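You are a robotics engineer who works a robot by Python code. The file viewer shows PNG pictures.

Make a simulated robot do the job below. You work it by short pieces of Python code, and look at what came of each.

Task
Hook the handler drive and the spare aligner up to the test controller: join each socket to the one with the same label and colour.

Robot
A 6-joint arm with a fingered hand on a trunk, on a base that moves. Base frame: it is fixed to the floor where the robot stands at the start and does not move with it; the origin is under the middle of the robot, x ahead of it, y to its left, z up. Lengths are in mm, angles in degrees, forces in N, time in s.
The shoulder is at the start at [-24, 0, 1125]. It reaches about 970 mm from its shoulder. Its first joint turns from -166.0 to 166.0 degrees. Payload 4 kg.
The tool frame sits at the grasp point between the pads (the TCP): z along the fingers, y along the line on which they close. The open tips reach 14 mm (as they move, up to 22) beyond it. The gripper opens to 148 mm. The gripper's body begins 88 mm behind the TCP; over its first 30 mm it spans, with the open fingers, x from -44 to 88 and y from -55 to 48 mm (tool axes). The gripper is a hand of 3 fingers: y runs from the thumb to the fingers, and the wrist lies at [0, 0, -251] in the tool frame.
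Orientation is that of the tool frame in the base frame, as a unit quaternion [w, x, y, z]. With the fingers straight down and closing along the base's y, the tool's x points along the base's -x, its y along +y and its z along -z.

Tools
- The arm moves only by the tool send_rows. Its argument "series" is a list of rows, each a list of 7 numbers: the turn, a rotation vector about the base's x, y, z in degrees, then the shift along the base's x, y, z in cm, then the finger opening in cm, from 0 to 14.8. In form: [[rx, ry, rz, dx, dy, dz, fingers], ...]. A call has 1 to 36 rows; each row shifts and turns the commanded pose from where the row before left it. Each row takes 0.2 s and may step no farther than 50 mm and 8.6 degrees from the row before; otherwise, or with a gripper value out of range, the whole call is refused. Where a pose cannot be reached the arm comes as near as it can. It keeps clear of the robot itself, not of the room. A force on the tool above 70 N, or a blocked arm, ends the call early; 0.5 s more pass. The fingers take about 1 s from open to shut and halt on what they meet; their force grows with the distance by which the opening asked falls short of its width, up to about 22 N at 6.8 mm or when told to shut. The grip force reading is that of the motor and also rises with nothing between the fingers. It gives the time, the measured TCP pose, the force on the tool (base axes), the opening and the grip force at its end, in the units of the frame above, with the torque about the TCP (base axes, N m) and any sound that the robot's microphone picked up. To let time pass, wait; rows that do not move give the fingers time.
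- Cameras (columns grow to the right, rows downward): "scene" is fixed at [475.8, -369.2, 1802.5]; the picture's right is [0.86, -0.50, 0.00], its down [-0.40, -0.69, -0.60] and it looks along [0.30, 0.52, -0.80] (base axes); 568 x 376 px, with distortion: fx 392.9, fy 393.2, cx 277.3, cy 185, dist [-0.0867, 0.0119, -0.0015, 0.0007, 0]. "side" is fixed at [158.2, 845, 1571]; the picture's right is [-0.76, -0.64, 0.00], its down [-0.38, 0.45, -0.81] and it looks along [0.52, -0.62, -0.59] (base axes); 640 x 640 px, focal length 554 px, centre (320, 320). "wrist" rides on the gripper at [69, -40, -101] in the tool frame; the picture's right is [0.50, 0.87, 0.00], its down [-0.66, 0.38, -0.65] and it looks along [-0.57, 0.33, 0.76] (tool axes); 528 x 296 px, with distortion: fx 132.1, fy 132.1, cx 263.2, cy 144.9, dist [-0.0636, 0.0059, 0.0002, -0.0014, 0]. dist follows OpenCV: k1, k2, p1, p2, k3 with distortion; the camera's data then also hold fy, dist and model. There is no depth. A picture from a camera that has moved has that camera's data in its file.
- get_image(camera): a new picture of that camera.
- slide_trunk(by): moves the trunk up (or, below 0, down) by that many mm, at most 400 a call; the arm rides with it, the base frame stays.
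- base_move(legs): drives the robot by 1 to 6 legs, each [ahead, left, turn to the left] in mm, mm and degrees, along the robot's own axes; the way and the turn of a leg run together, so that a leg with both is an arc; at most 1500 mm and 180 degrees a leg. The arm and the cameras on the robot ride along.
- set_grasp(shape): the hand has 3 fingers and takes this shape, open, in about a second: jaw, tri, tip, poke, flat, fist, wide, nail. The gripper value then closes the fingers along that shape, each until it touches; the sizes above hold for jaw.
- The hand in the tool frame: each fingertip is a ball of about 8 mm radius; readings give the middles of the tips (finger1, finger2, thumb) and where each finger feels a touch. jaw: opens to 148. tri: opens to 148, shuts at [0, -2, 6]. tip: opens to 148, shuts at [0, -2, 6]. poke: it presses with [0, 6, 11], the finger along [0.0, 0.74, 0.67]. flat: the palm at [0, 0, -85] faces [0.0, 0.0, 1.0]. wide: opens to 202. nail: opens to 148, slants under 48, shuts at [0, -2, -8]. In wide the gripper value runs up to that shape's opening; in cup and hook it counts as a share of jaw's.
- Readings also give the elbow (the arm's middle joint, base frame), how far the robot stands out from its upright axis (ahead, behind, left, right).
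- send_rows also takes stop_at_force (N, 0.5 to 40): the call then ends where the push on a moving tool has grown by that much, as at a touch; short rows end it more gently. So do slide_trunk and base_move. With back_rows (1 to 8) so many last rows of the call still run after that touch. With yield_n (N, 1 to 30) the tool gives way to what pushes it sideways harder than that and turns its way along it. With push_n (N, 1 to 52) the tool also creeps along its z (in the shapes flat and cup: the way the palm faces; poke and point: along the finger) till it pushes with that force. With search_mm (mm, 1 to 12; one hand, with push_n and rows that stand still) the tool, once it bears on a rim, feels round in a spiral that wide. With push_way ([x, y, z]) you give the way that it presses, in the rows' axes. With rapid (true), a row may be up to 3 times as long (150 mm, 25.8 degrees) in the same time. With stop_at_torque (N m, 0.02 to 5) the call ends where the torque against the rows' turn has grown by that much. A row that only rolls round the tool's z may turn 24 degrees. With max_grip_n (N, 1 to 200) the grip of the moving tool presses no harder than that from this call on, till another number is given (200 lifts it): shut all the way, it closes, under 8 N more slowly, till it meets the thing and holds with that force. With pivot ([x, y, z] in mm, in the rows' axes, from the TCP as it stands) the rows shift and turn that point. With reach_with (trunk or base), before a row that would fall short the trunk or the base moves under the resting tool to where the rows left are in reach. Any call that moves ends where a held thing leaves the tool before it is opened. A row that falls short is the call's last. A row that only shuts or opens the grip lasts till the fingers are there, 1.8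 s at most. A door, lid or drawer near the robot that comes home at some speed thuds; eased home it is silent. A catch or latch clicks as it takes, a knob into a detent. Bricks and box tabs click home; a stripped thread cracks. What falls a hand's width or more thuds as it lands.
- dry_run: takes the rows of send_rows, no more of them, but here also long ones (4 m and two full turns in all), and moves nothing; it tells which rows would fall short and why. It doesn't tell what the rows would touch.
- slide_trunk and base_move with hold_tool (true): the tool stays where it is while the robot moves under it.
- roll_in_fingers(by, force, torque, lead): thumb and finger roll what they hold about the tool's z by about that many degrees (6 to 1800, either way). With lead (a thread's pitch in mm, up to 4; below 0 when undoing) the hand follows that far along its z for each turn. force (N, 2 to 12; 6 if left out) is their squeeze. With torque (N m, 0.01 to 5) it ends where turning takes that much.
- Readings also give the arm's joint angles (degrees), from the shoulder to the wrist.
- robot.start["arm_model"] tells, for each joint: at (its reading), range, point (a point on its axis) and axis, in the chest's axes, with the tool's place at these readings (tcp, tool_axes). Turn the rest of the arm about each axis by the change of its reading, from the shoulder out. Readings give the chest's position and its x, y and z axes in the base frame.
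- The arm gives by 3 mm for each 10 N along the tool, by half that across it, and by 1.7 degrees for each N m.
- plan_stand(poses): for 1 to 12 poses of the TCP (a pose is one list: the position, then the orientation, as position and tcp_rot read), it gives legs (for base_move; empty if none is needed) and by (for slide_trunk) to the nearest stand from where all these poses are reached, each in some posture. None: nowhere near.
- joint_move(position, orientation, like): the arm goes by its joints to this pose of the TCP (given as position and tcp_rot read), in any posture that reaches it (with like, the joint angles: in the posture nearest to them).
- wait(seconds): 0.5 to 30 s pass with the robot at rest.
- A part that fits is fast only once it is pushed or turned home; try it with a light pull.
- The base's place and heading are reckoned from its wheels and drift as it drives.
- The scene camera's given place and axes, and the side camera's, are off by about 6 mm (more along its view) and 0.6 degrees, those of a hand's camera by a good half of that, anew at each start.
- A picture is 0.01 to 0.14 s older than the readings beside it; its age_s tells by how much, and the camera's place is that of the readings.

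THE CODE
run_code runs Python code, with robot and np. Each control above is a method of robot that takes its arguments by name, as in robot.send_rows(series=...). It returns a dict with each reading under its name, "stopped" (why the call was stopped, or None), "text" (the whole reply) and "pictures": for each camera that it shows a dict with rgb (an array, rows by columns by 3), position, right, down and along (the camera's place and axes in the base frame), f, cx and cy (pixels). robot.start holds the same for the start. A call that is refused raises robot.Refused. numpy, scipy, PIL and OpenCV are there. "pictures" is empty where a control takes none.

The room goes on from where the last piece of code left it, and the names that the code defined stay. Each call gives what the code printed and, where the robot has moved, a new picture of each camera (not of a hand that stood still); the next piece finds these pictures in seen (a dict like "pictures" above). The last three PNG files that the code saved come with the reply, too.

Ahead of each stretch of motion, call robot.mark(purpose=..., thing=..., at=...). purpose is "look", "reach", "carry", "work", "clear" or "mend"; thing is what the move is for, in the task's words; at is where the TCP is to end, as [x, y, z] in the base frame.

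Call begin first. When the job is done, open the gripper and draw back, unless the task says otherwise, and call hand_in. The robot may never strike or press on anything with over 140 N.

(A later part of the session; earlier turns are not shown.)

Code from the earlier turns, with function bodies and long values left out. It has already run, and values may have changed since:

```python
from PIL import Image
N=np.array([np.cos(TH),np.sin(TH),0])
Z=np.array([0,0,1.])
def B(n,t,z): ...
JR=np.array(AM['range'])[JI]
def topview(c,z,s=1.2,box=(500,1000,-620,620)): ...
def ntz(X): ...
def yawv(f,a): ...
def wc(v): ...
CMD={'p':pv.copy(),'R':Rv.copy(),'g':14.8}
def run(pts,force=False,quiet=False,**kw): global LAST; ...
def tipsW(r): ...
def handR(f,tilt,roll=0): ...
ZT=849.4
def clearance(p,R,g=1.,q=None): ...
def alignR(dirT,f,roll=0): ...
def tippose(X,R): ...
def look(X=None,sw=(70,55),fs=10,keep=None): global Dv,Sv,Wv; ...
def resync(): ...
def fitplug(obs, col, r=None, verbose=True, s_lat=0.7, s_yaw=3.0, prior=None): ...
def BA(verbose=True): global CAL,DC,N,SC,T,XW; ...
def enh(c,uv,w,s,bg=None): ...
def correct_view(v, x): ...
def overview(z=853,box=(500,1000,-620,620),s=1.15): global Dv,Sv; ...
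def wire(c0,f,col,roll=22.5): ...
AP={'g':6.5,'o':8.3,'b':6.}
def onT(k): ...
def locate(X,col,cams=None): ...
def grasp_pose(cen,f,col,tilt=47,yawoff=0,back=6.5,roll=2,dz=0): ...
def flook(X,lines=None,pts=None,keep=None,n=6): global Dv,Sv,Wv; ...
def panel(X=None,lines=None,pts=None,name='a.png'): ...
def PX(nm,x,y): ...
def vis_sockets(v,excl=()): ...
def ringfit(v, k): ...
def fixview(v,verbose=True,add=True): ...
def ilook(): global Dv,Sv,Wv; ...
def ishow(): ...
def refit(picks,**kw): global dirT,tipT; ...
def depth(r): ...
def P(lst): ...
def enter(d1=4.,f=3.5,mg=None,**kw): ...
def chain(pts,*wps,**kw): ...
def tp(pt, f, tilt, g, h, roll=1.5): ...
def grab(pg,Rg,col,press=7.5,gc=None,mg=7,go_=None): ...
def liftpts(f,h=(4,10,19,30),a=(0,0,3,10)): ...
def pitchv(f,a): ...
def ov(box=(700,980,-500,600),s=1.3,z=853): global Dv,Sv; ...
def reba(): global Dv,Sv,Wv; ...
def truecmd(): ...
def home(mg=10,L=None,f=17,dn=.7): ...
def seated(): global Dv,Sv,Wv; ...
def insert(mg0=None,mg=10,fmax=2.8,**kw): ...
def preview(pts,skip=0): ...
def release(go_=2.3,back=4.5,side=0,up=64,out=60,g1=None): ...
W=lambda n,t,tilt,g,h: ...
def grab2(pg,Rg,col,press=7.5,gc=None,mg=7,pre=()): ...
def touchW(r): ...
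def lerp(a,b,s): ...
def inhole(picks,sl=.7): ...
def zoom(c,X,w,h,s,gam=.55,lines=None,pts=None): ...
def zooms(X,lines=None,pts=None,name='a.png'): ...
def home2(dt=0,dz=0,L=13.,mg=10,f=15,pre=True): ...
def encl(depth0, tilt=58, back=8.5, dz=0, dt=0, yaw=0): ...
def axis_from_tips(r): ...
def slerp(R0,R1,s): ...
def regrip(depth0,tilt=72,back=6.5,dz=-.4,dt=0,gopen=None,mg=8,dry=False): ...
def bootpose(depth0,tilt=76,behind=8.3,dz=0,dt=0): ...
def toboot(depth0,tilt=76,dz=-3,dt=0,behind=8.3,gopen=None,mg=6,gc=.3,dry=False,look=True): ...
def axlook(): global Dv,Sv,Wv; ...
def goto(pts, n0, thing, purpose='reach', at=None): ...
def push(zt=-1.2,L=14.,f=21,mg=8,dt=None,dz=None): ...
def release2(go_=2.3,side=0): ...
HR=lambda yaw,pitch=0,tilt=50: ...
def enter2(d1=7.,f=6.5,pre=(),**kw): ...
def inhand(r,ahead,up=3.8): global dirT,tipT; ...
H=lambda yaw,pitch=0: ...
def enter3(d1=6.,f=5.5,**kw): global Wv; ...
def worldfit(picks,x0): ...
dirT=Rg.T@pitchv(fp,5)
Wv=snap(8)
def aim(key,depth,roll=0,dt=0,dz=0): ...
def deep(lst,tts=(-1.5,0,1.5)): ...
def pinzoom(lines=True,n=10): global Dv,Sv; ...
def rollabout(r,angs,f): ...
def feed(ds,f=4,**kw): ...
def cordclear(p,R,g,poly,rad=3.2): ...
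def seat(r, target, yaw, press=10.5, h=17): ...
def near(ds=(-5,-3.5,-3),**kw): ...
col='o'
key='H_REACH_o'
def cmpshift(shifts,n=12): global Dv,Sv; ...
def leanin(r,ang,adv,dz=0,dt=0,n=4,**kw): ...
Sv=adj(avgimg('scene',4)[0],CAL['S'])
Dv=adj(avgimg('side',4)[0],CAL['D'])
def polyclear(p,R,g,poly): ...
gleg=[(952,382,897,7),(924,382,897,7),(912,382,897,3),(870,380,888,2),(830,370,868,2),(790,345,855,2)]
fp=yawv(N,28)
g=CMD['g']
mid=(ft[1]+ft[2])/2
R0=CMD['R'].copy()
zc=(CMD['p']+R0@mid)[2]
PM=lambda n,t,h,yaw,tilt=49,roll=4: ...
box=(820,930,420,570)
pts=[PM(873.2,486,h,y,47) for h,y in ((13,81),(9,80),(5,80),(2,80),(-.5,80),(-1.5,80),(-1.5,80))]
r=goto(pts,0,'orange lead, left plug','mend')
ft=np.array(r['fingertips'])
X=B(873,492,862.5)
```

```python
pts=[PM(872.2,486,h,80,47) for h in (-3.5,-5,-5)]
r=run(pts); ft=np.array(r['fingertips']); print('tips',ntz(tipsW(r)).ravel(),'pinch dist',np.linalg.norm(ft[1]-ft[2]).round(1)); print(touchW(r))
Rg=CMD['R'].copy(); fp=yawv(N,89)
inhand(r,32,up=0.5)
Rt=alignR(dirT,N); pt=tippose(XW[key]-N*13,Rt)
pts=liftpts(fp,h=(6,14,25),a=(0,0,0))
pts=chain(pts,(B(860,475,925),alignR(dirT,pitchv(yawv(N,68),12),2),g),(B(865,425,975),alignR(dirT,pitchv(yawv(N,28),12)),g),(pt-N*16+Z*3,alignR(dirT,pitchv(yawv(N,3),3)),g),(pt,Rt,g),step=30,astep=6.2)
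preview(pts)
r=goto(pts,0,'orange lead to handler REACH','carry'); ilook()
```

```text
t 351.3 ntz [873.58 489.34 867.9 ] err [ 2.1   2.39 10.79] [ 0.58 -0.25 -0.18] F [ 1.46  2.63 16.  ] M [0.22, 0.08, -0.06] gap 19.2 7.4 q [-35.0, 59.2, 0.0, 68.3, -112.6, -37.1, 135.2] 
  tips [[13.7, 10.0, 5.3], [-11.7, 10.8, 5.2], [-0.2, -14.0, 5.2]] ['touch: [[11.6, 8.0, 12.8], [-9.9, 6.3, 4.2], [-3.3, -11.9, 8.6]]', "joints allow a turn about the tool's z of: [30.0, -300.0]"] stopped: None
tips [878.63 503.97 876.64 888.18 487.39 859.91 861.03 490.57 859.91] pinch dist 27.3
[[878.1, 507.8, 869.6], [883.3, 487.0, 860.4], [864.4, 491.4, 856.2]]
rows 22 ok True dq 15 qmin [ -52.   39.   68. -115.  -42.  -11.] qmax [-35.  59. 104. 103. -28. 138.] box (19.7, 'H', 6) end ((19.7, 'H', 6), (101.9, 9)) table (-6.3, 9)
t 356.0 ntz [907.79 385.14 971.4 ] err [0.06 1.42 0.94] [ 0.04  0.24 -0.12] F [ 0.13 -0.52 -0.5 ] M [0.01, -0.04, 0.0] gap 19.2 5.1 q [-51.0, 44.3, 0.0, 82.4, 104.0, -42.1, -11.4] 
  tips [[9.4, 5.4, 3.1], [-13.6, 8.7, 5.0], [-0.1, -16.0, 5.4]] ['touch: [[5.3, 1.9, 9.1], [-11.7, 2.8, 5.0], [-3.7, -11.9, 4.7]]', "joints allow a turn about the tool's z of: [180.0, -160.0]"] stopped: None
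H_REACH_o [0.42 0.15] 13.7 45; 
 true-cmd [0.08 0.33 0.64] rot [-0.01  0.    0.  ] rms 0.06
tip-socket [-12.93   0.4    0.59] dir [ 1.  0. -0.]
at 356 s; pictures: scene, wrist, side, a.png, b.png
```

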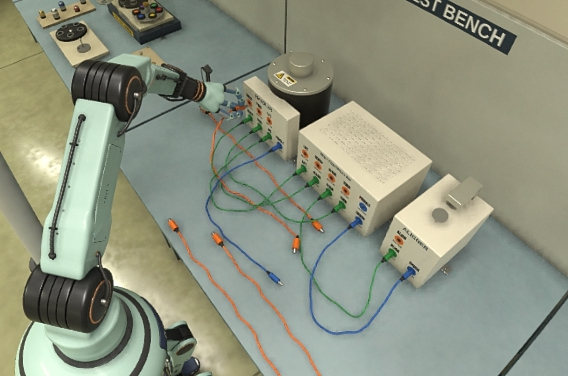

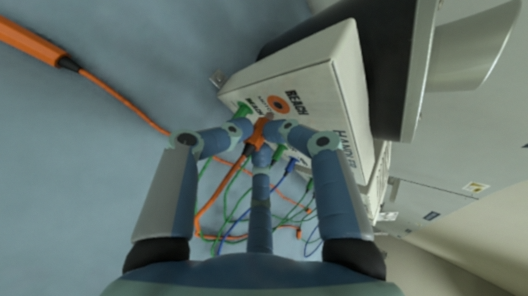

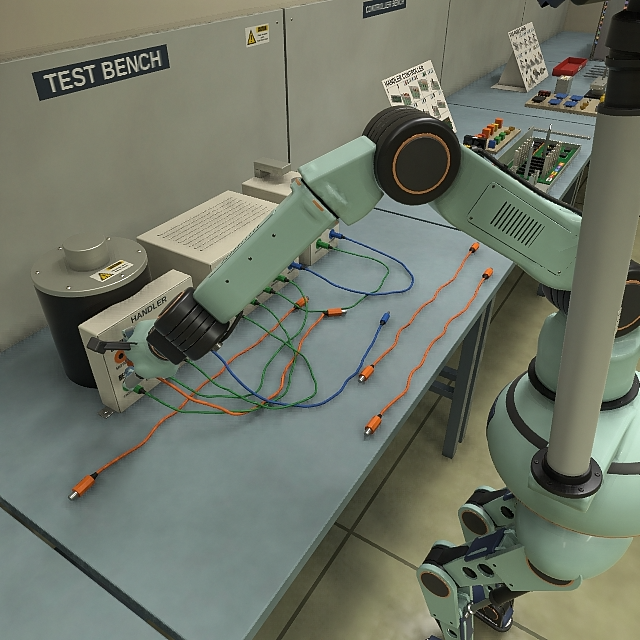

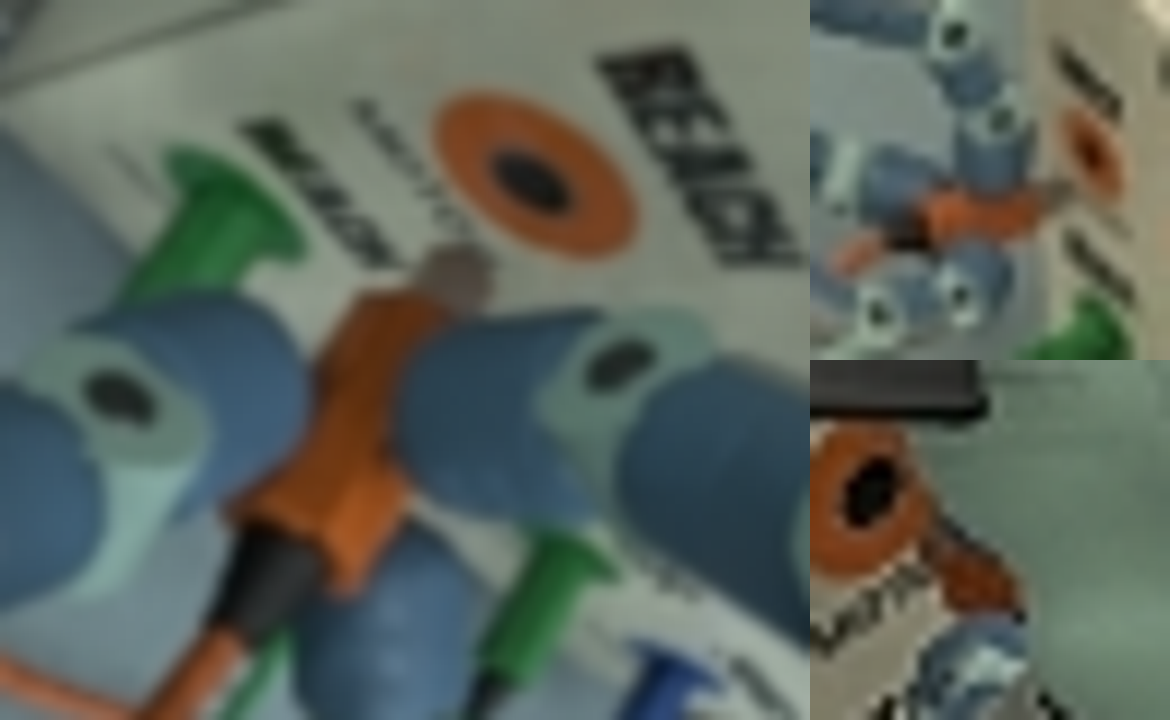

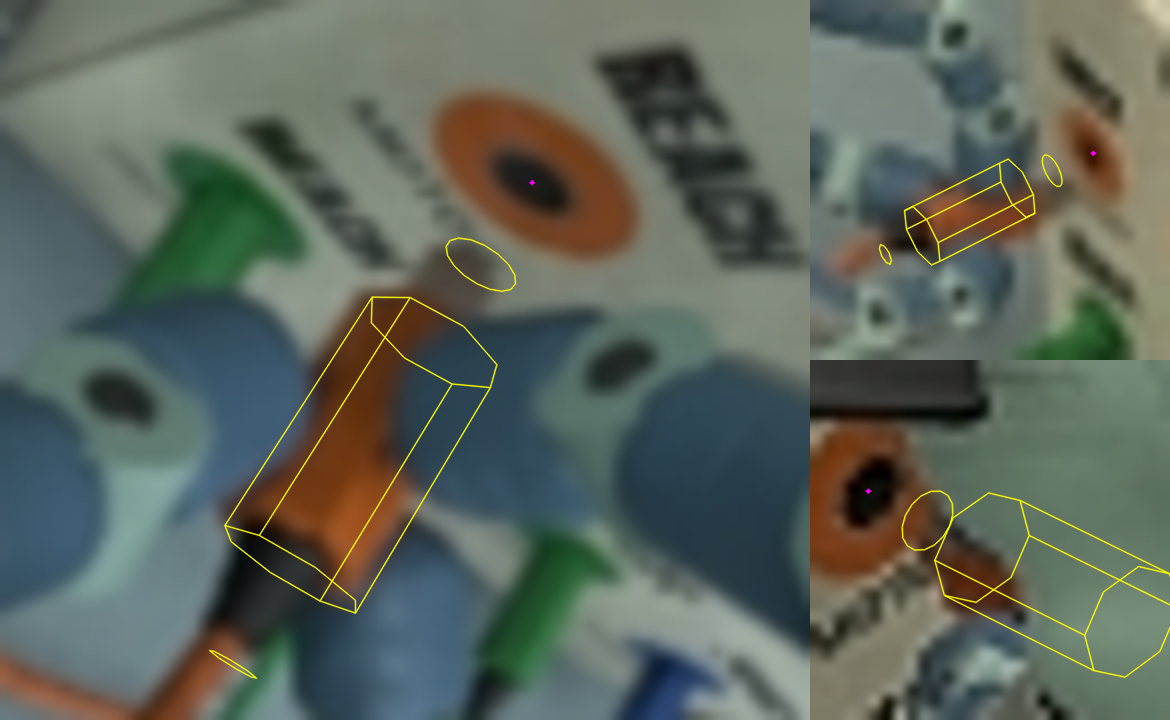

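```python
refit(P([('W',52.7,231,637,.3),('W',41.2,285,545,.4),('W',0,460,268,.3),('S',52.7,887,243,.6),('S',41.2,922,226,.6),('S',0,1068,190,.7),('S',11.2,1036,204,.7)]))
ishow()
```

```text
tip [10.83  4.46 34.16] tilt 55.5 yaw -3.6 pinch behind tip 34.9 lat -0.4 up 0.5 res [-0.3 -0.3  0.5  0.  -0.1  0.1 -0.3 -0.2  0.3  0.6 -0.8 -0.  -1.4 -0.4 -0.5 -0.2 -0.4] 
 world tip [940.7  380.52 956.6 ] dir [ 0.99 -0.09 -0.14]
tip-socket [-11.62  -1.63  -5.46]
tip-socket [-11.62  -1.63  -5.46] dir [ 0.99 -0.09 -0.14]
at 356 s; pictures: a.png, b.png
```

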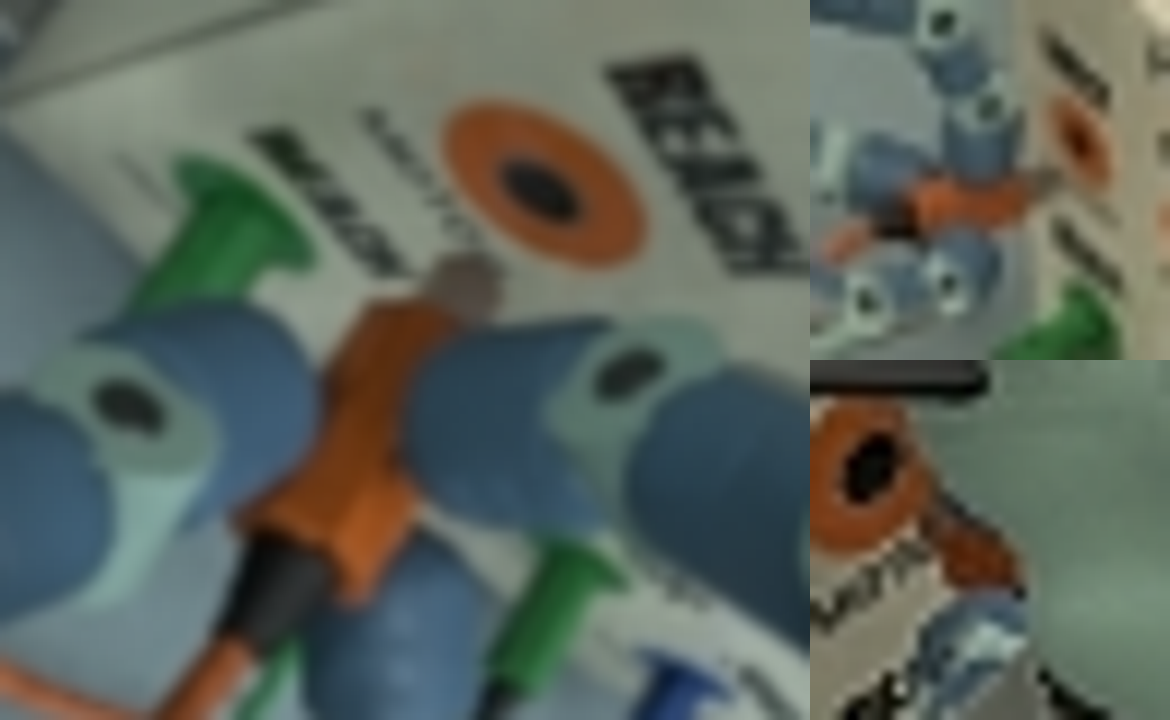

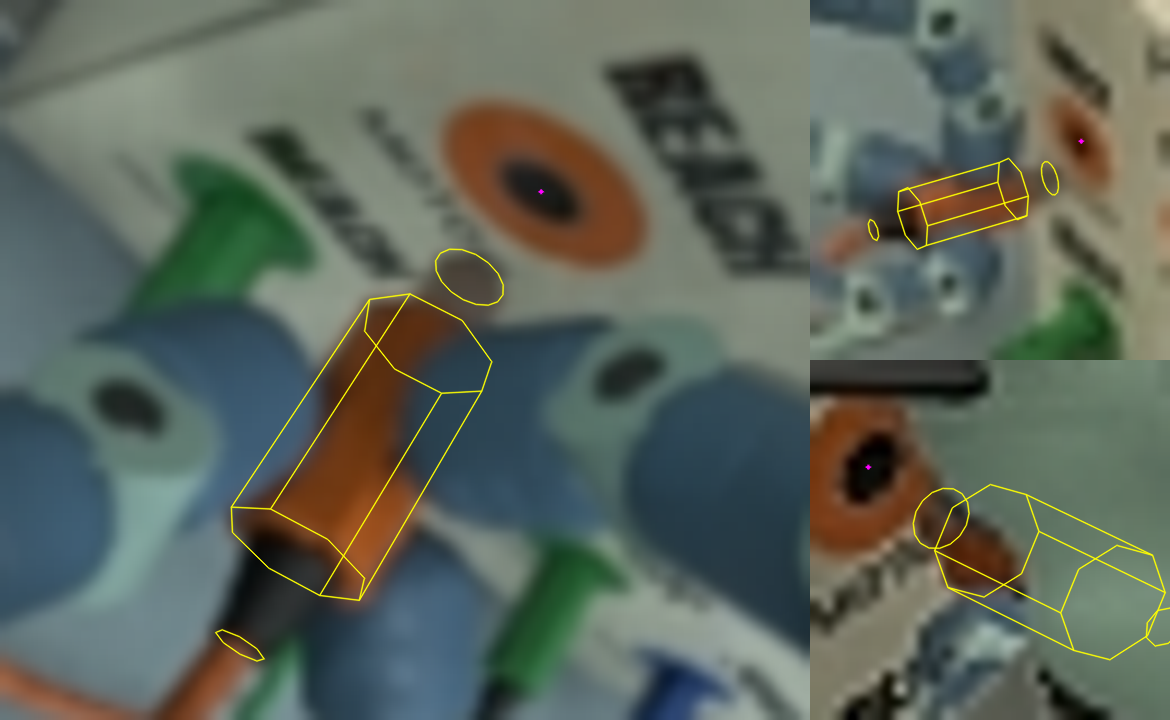

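```python
r=near((-7,-3.4),dz=-.5)
```

```text
t 357.3 ntz [915.5  383.21 973.4 ] err [1.34 0.44 2.04] [ 0.22  0.04 -0.49] F [ 0.31  0.06 -0.5 ] M [0.0, 0.02, 0.03] gap 19.0 5.1 q [-50.7, 44.1, 0.0, 88.5, 83.7, -41.5, 4.4] 
  tips [[10.3, 5.6, 4.0], [-13.6, 8.7, 5.0], [-0.1, -16.0, 5.4]] ['touch: [[4.9, 2.9, 7.9], [-11.1, 3.5, 5.3], [-2.4, -11.0, 5.1]]', "joints allow a turn about the tool's z of: [170.0, -170.0]"] stopped: None
H_REACH_o [0.39 0.5 ] 13.8 27; 
 true-cmd [0.52 0.07 0.63] rot [-0.01 -0.01 -0.  ] rms 0.12
tip-socket [-2.88 -0.01  0.13] dir [ 1. -0.  0.]
at 357 s; pictures: scene, wrist, side, b.png, a.png
```

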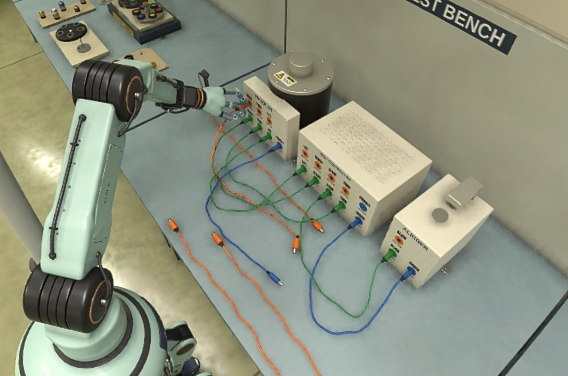

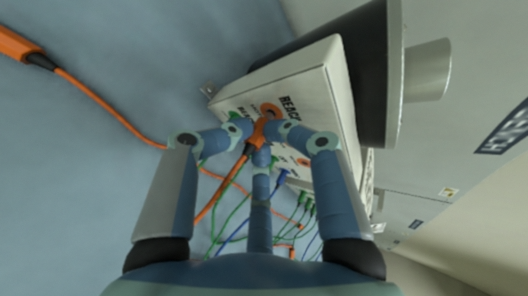

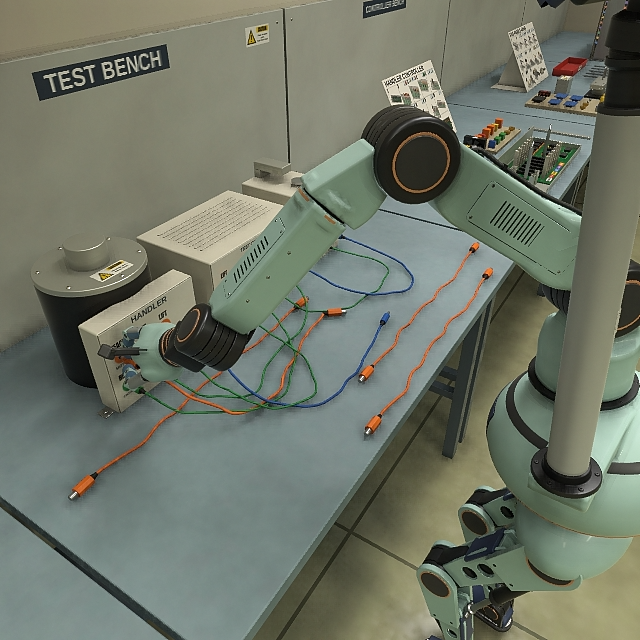

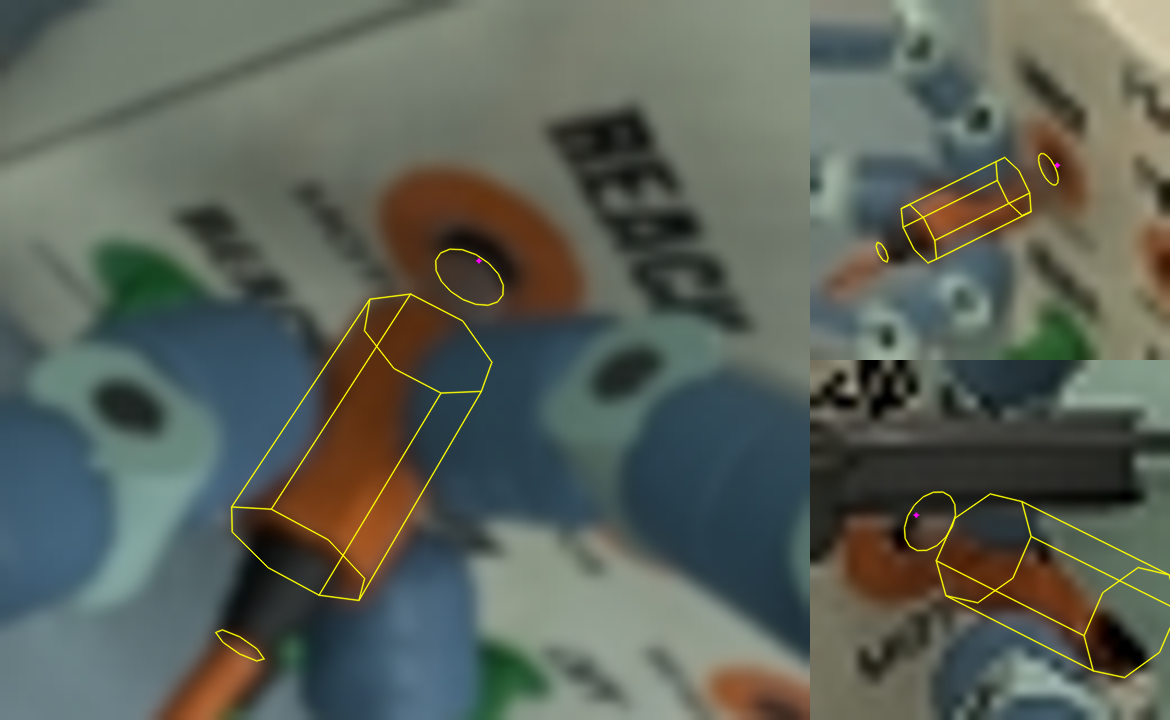

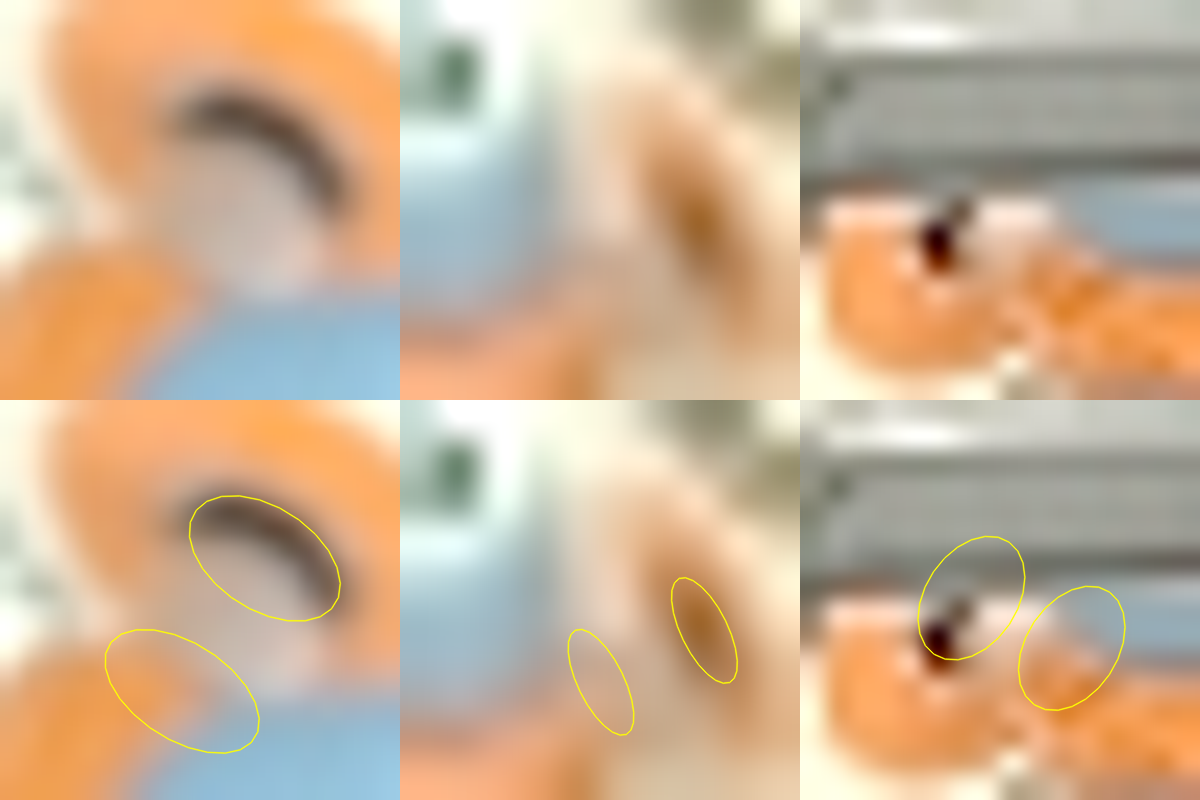

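```python
r=feed((-1.6,-.2,1.2,2.6,4,5.4,6.6,6.6),f=6,dz=.5,dt=.4)
```

```text
t 359.1 ntz [923.36 386.2  973.7 ] err [-0.8   3.03  1.34] [-0.11  0.24  0.  ] F [-4.85 -0.06 -0.5 ] M [0.03, 0.03, -0.01] gap 19.0 6.7 q [-50.2, 44.6, 0.0, 86.8, 84.8, -40.8, 2.2] 
  tips [[8.6, 6.3, 2.2], [-14.8, 8.3, 4.7], [-0.1, -16.0, 5.4]] ['touch: [[6.9, 2.6, 10.8], [-10.5, 3.3, 5.1], [-3.2, -11.2, 4.6]]', "joints allow a turn about the tool's z of: [170.0, -170.0]"] stopped: None

 true-cmd [-0.67  0.73 -0.14] rot [0. 0. 0.] rms None
hand says [5.91 1.15 0.3 ]
at 359 s; pictures: scene, wrist, side, a.png
```

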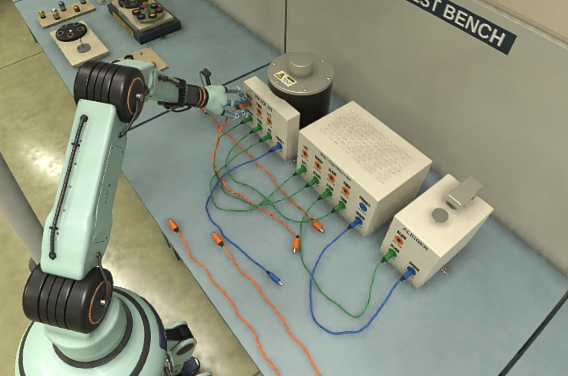

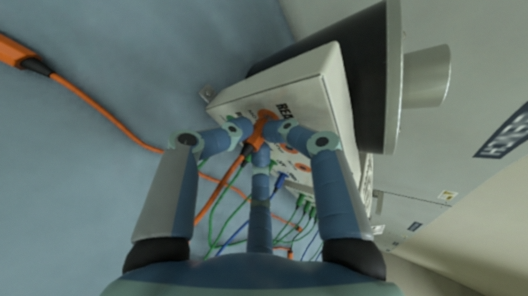

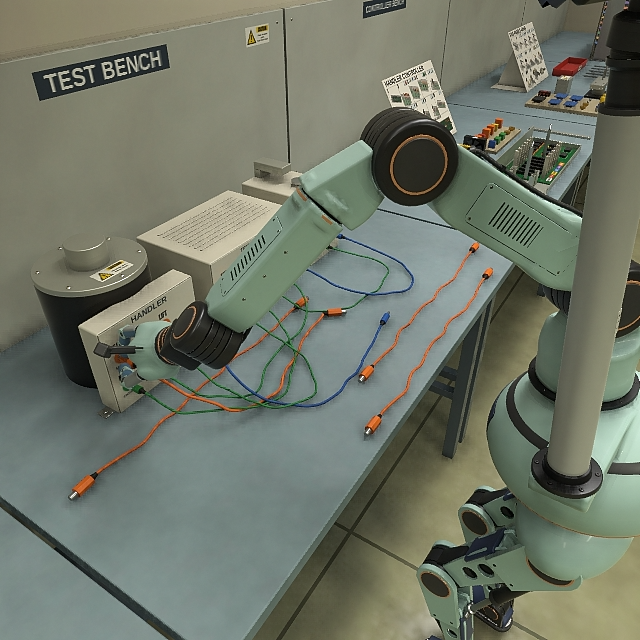

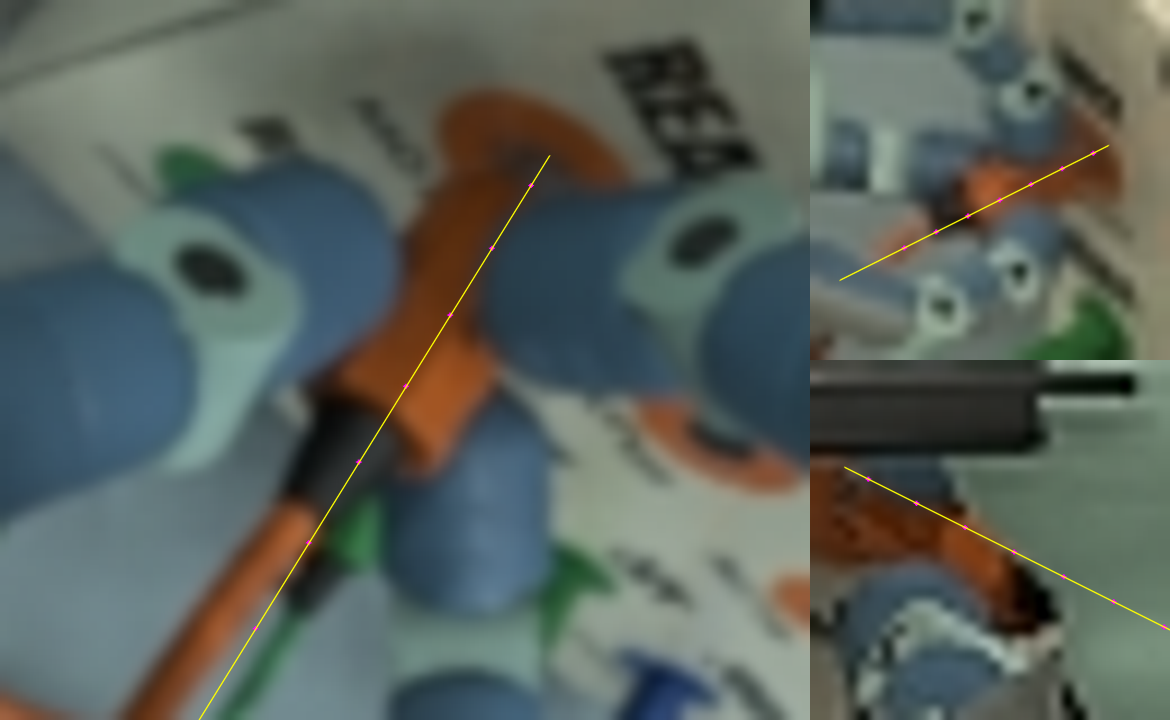

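```python
deep([('W',52.7,301,508,.3),('W',41.2,360,415,.4),('S',52.7,930,216,.7),('S',41.2,966,197,.7),('D',41.2,1030,595,3.)],tts=(0,1.5,3))
```

```text
rear t 0 depth 6.2 rear z -4.0 [ 0.3 -0.3  0.8  1.4  2.2  2.6  2.2  2.4  0.3 -0.4]
rear t 1.5 depth 5.6 rear z -2.0 [ 0.  -0.4  0.7  1.2  1.5  1.6  1.6  1.6  0.2 -0.4]
rear t 3 depth 4.8 rear z 0.1 [-0.2 -0.5  0.7  1.1  0.7  0.6  0.9  0.9  0.  -0.5]
at 359 s; pictures: none, as the robot has not moved
```

```python
r=toboot(5.0,dz=-2.5,dt=0.5,behind=9,mg=5.5,gc=.5)
```

```text
shift [-19.75  -1.25 -10.5 ]
True 13.848077373347127 [-52.  50.  97.  53. -62.  34.] ((27.7, 'H', 5), (86.4, 11))
t 362.4 ntz [904.91 384.72 961.9 ] err [1.17 2.07 0.18] [-0.3  -0.    0.14] F [-0.86 -0.39  0.  ] M [0.01, -0.01, -0.03] gap 11.0 4.2 q [-52.2, 50.2, 0.0, 97.0, 53.2, -61.7, 32.9] 
  tips [[9.3, 6.3, 4.4], [-11.4, 5.5, 4.9], [-0.3, -11.8, 5.1]] ['mean force: [-0.23, -0.17, 0.51]', 'touch: [[5.0, 2.5, 7.9], [-6.7, 3.7, 7.6], [-1.1, -6.5, 6.0]]', "joints allow a turn about the tool's z of: [140.0, -200.0]"] stopped: None
[[913.9, 385.1, 965.4], [911.3, 378.1, 956.3], [909.7, 389.8, 956.3]]

 true-cmd [-0.39 -0.45 -0.4 ] rot [-0.03 -0.01 -0.  ] rms 0.3
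tips [[-42.0, -0.7, 9.1], [-45.9, -10.4, -8.8], [-45.5, 10.1, -8.0]] circumcentre t,z [-0.4 -2.7] radius 11.8
at 362 s; pictures: scene, wrist, side, a.png
```

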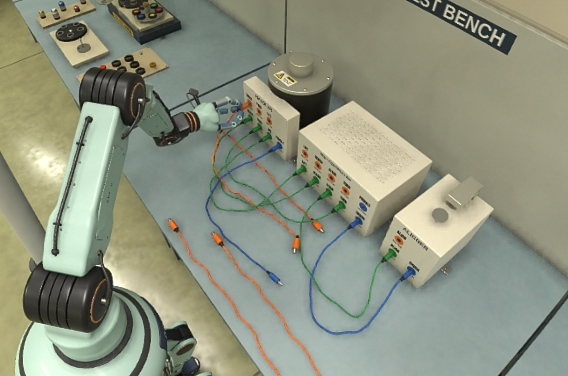

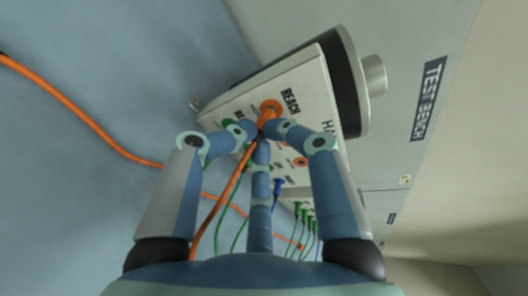

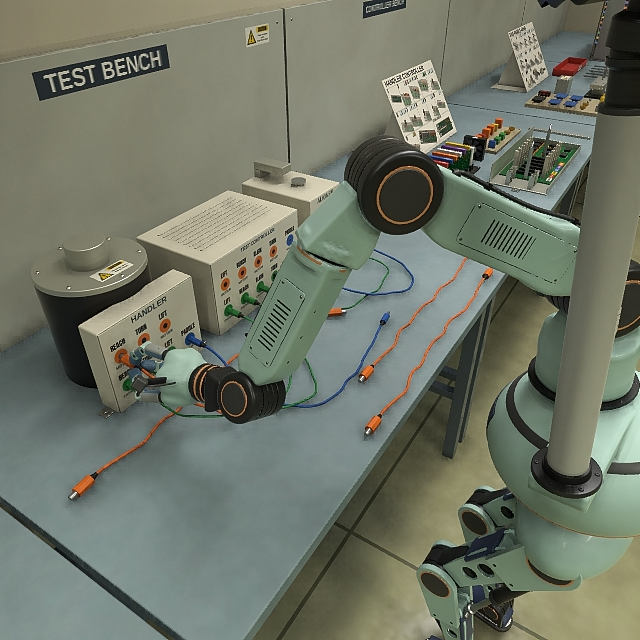

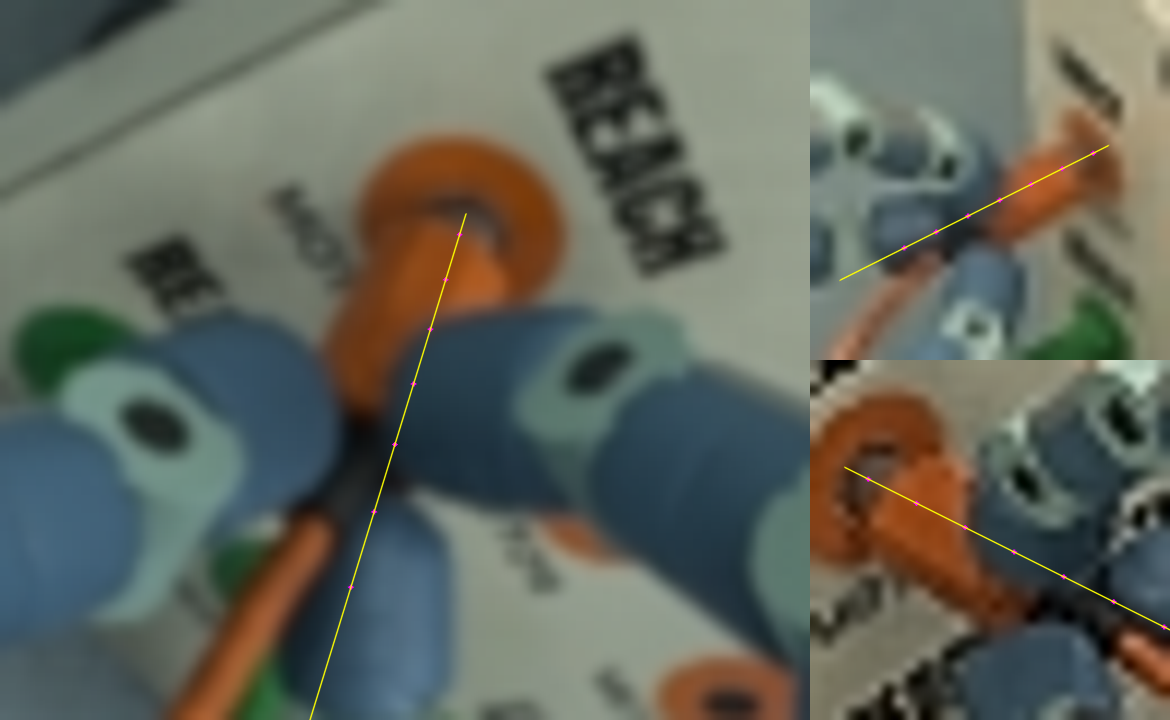

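```python
r=push(dt=.3,dz=4.2,L=15.5,f=24)
```

```text
correct 0.3 4.2
t 364.8 ntz [913.42 386.51 967.5 ] err [-5.82  3.57  1.58] [-0.25  0.17 -0.17] F [-14.37  -1.12   1.4 ] M [-0.01, 0.06, -0.11] gap 13.0 8.4 q [-51.6, 50.2, 0.0, 95.3, 53.7, -60.3, 31.3] 
  tips [[7.9, 4.9, 4.3], [-12.6, 5.7, 4.4], [0.2, -11.1, 4.8]] ['touch: [[3.3, 4.1, 8.0], [-8.2, 5.3, 10.6], [-0.4, -6.3, 8.0]]', "joints allow a turn about the tool's z of: [140.0, -200.0]", 'heard: snap'] stopped: None
depth [-2.92  5.83  8.31] tips [[-32.4, 4.1, 13.4], [-36.6, -6.9, -3.4], [-35.5, 14.0, -1.0]]

 true-cmd [-1.8   0.47  0.58] rot [0. 0. 0.] rms None
tips [[-28.4, 1.0, 12.4], [-32.5, -10.0, -4.4], [-31.5, 11.0, -2.0]] circumcentre t,z [-0.   1.1] radius 11.4
SNAP 12
at 365 s; pictures: scene, wrist, side, a.png
```

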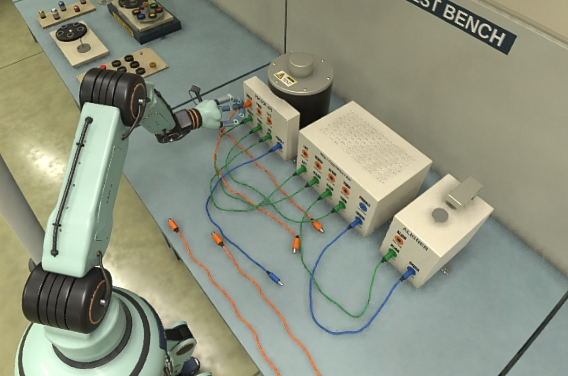

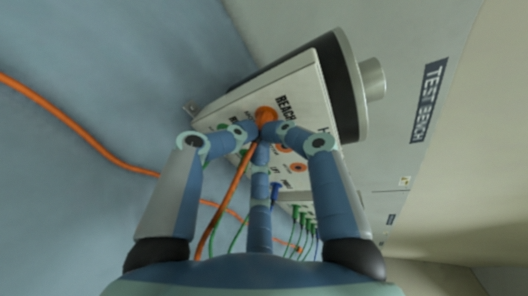

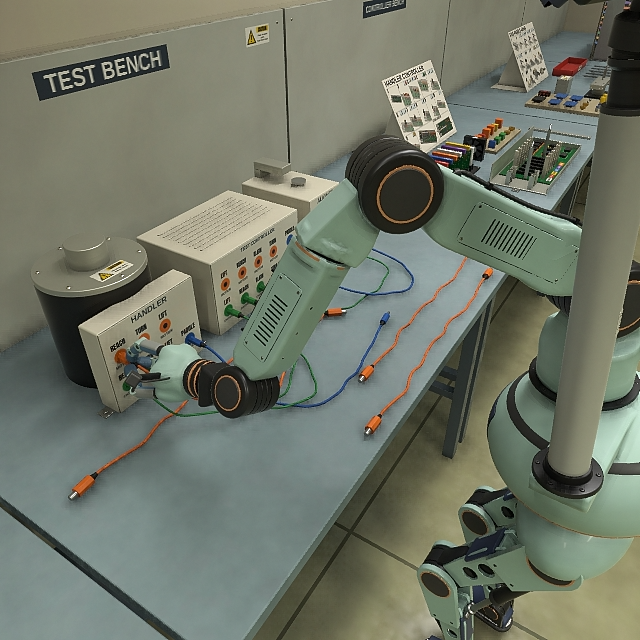

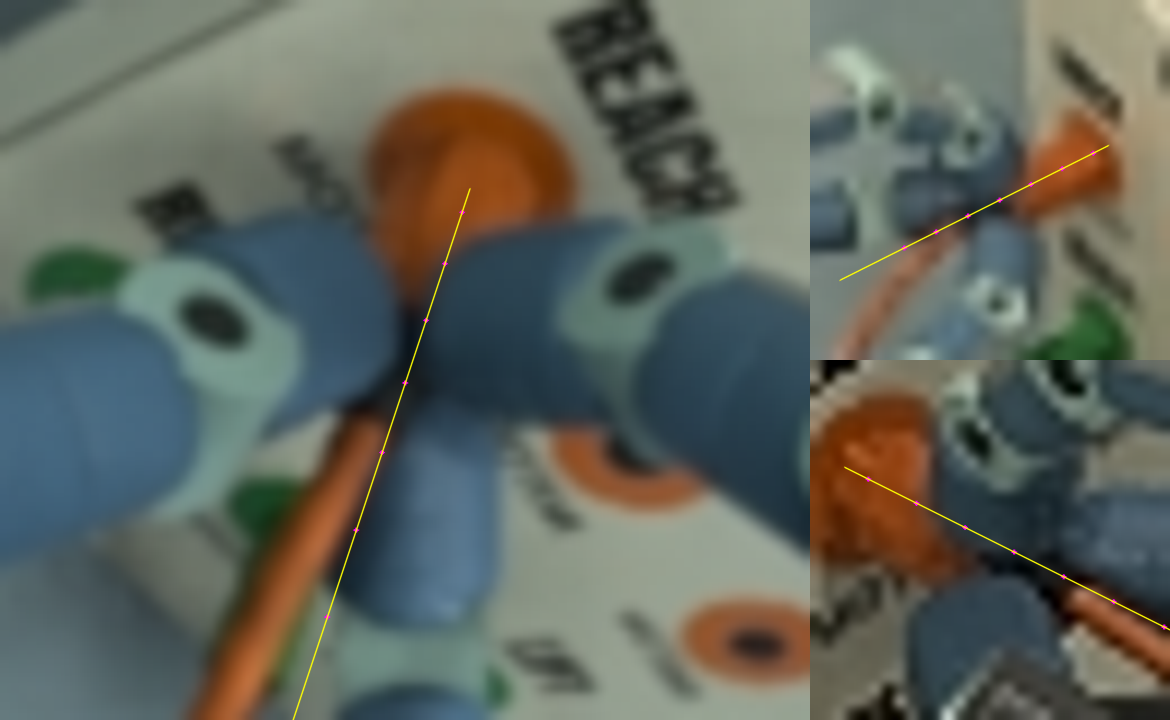

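```python
ov(box=(600,960,-260,330),s=2.0)
cen=locate(B(778,-50,857),'o')
```

```text
[789.38 -54.23 858.  ] [788.85 -55.28 858.  ]
at 365 s; pictures: c.png
```

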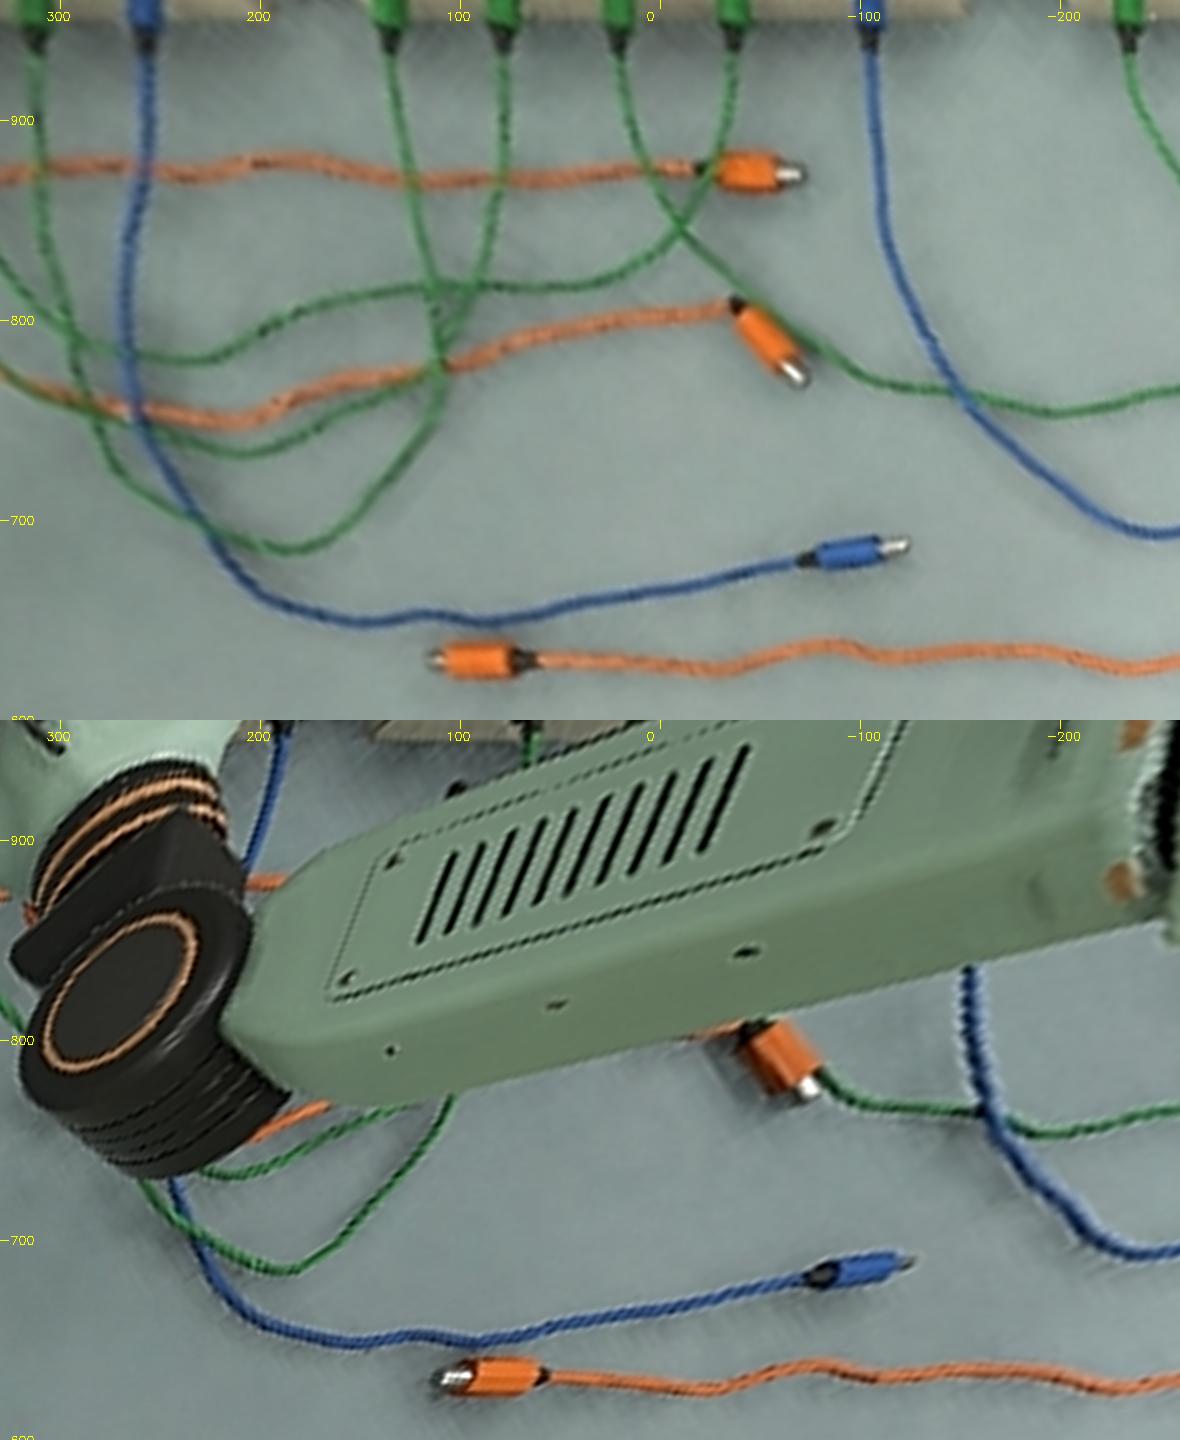

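```python
print(JR.T)
fq=yawv(N,-88)
ph,Rh,_=tp(B(795.5,-12,0),fq,30,2.6,0,roll=3)
pts=release2(2.6); n0=len(pts)
pts=chain(pts,(B(820,320,1045),HR(-15,0,64),2.6),(B(790,70,1000),HR(-70,0,45),2.6),(ph+Z*55,Rh,2.6),(ph+Z*20,Rh,2.6),step=42,astep=7.5)
preview(pts)
run(pts[:n0+1],quiet=True); r=goto(pts[n0+1:],0,'orange lead, right end',at=ph)
cen=B(789,-54.5,ZT+AP['o']); flook(B(800,-25,855),lines=wire(cen,yawv(N,-140),col),pts=list(ph+np.array(r['fingertips'])@Rh.T-Z*7))
box=(740,880,-110,60); Image.fromarray(np.hstack([topview(wc(Wv),ZT+3,3.4,box),topview(Sv,ZT+3,3.4,box)])).save('c.png')
```

```text
[[-164.  -84.    2. -164. -115. -172.]
 [ 164.  118.  147.  164.  115.  172.]]
rows 23 ok True dq 9 qmin [-58.  27.  96.  53. -64.  16.] qmax [-19.  50. 110. 133. -46.  33.] box (19.1, 'H', 5) end ((64.6, 'C', 1), (18.7, 9)) table (18.7, 9)
t 370.3 ntz [794.77 -16.19 891.7 ] err [-0.4   1.92  1.97] [0.07 0.19 0.2 ] F [0.14 0.28 0.4 ] M [0.01, 0.0, 0.02] gap 25.2 0.1 q [-19.1, 34.3, 0.0, 106.1, 132.3, -46.3, 18.4] 
  tips [[18.6, 9.1, 5.6], [-17.4, 10.2, 6.0], [0.3, -21.1, 6.5]] ["joints allow a turn about the tool's z of: [150.0, -190.0]"] stopped: None
at 370 s; pictures: scene, wrist, side, a.png, c.png
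```

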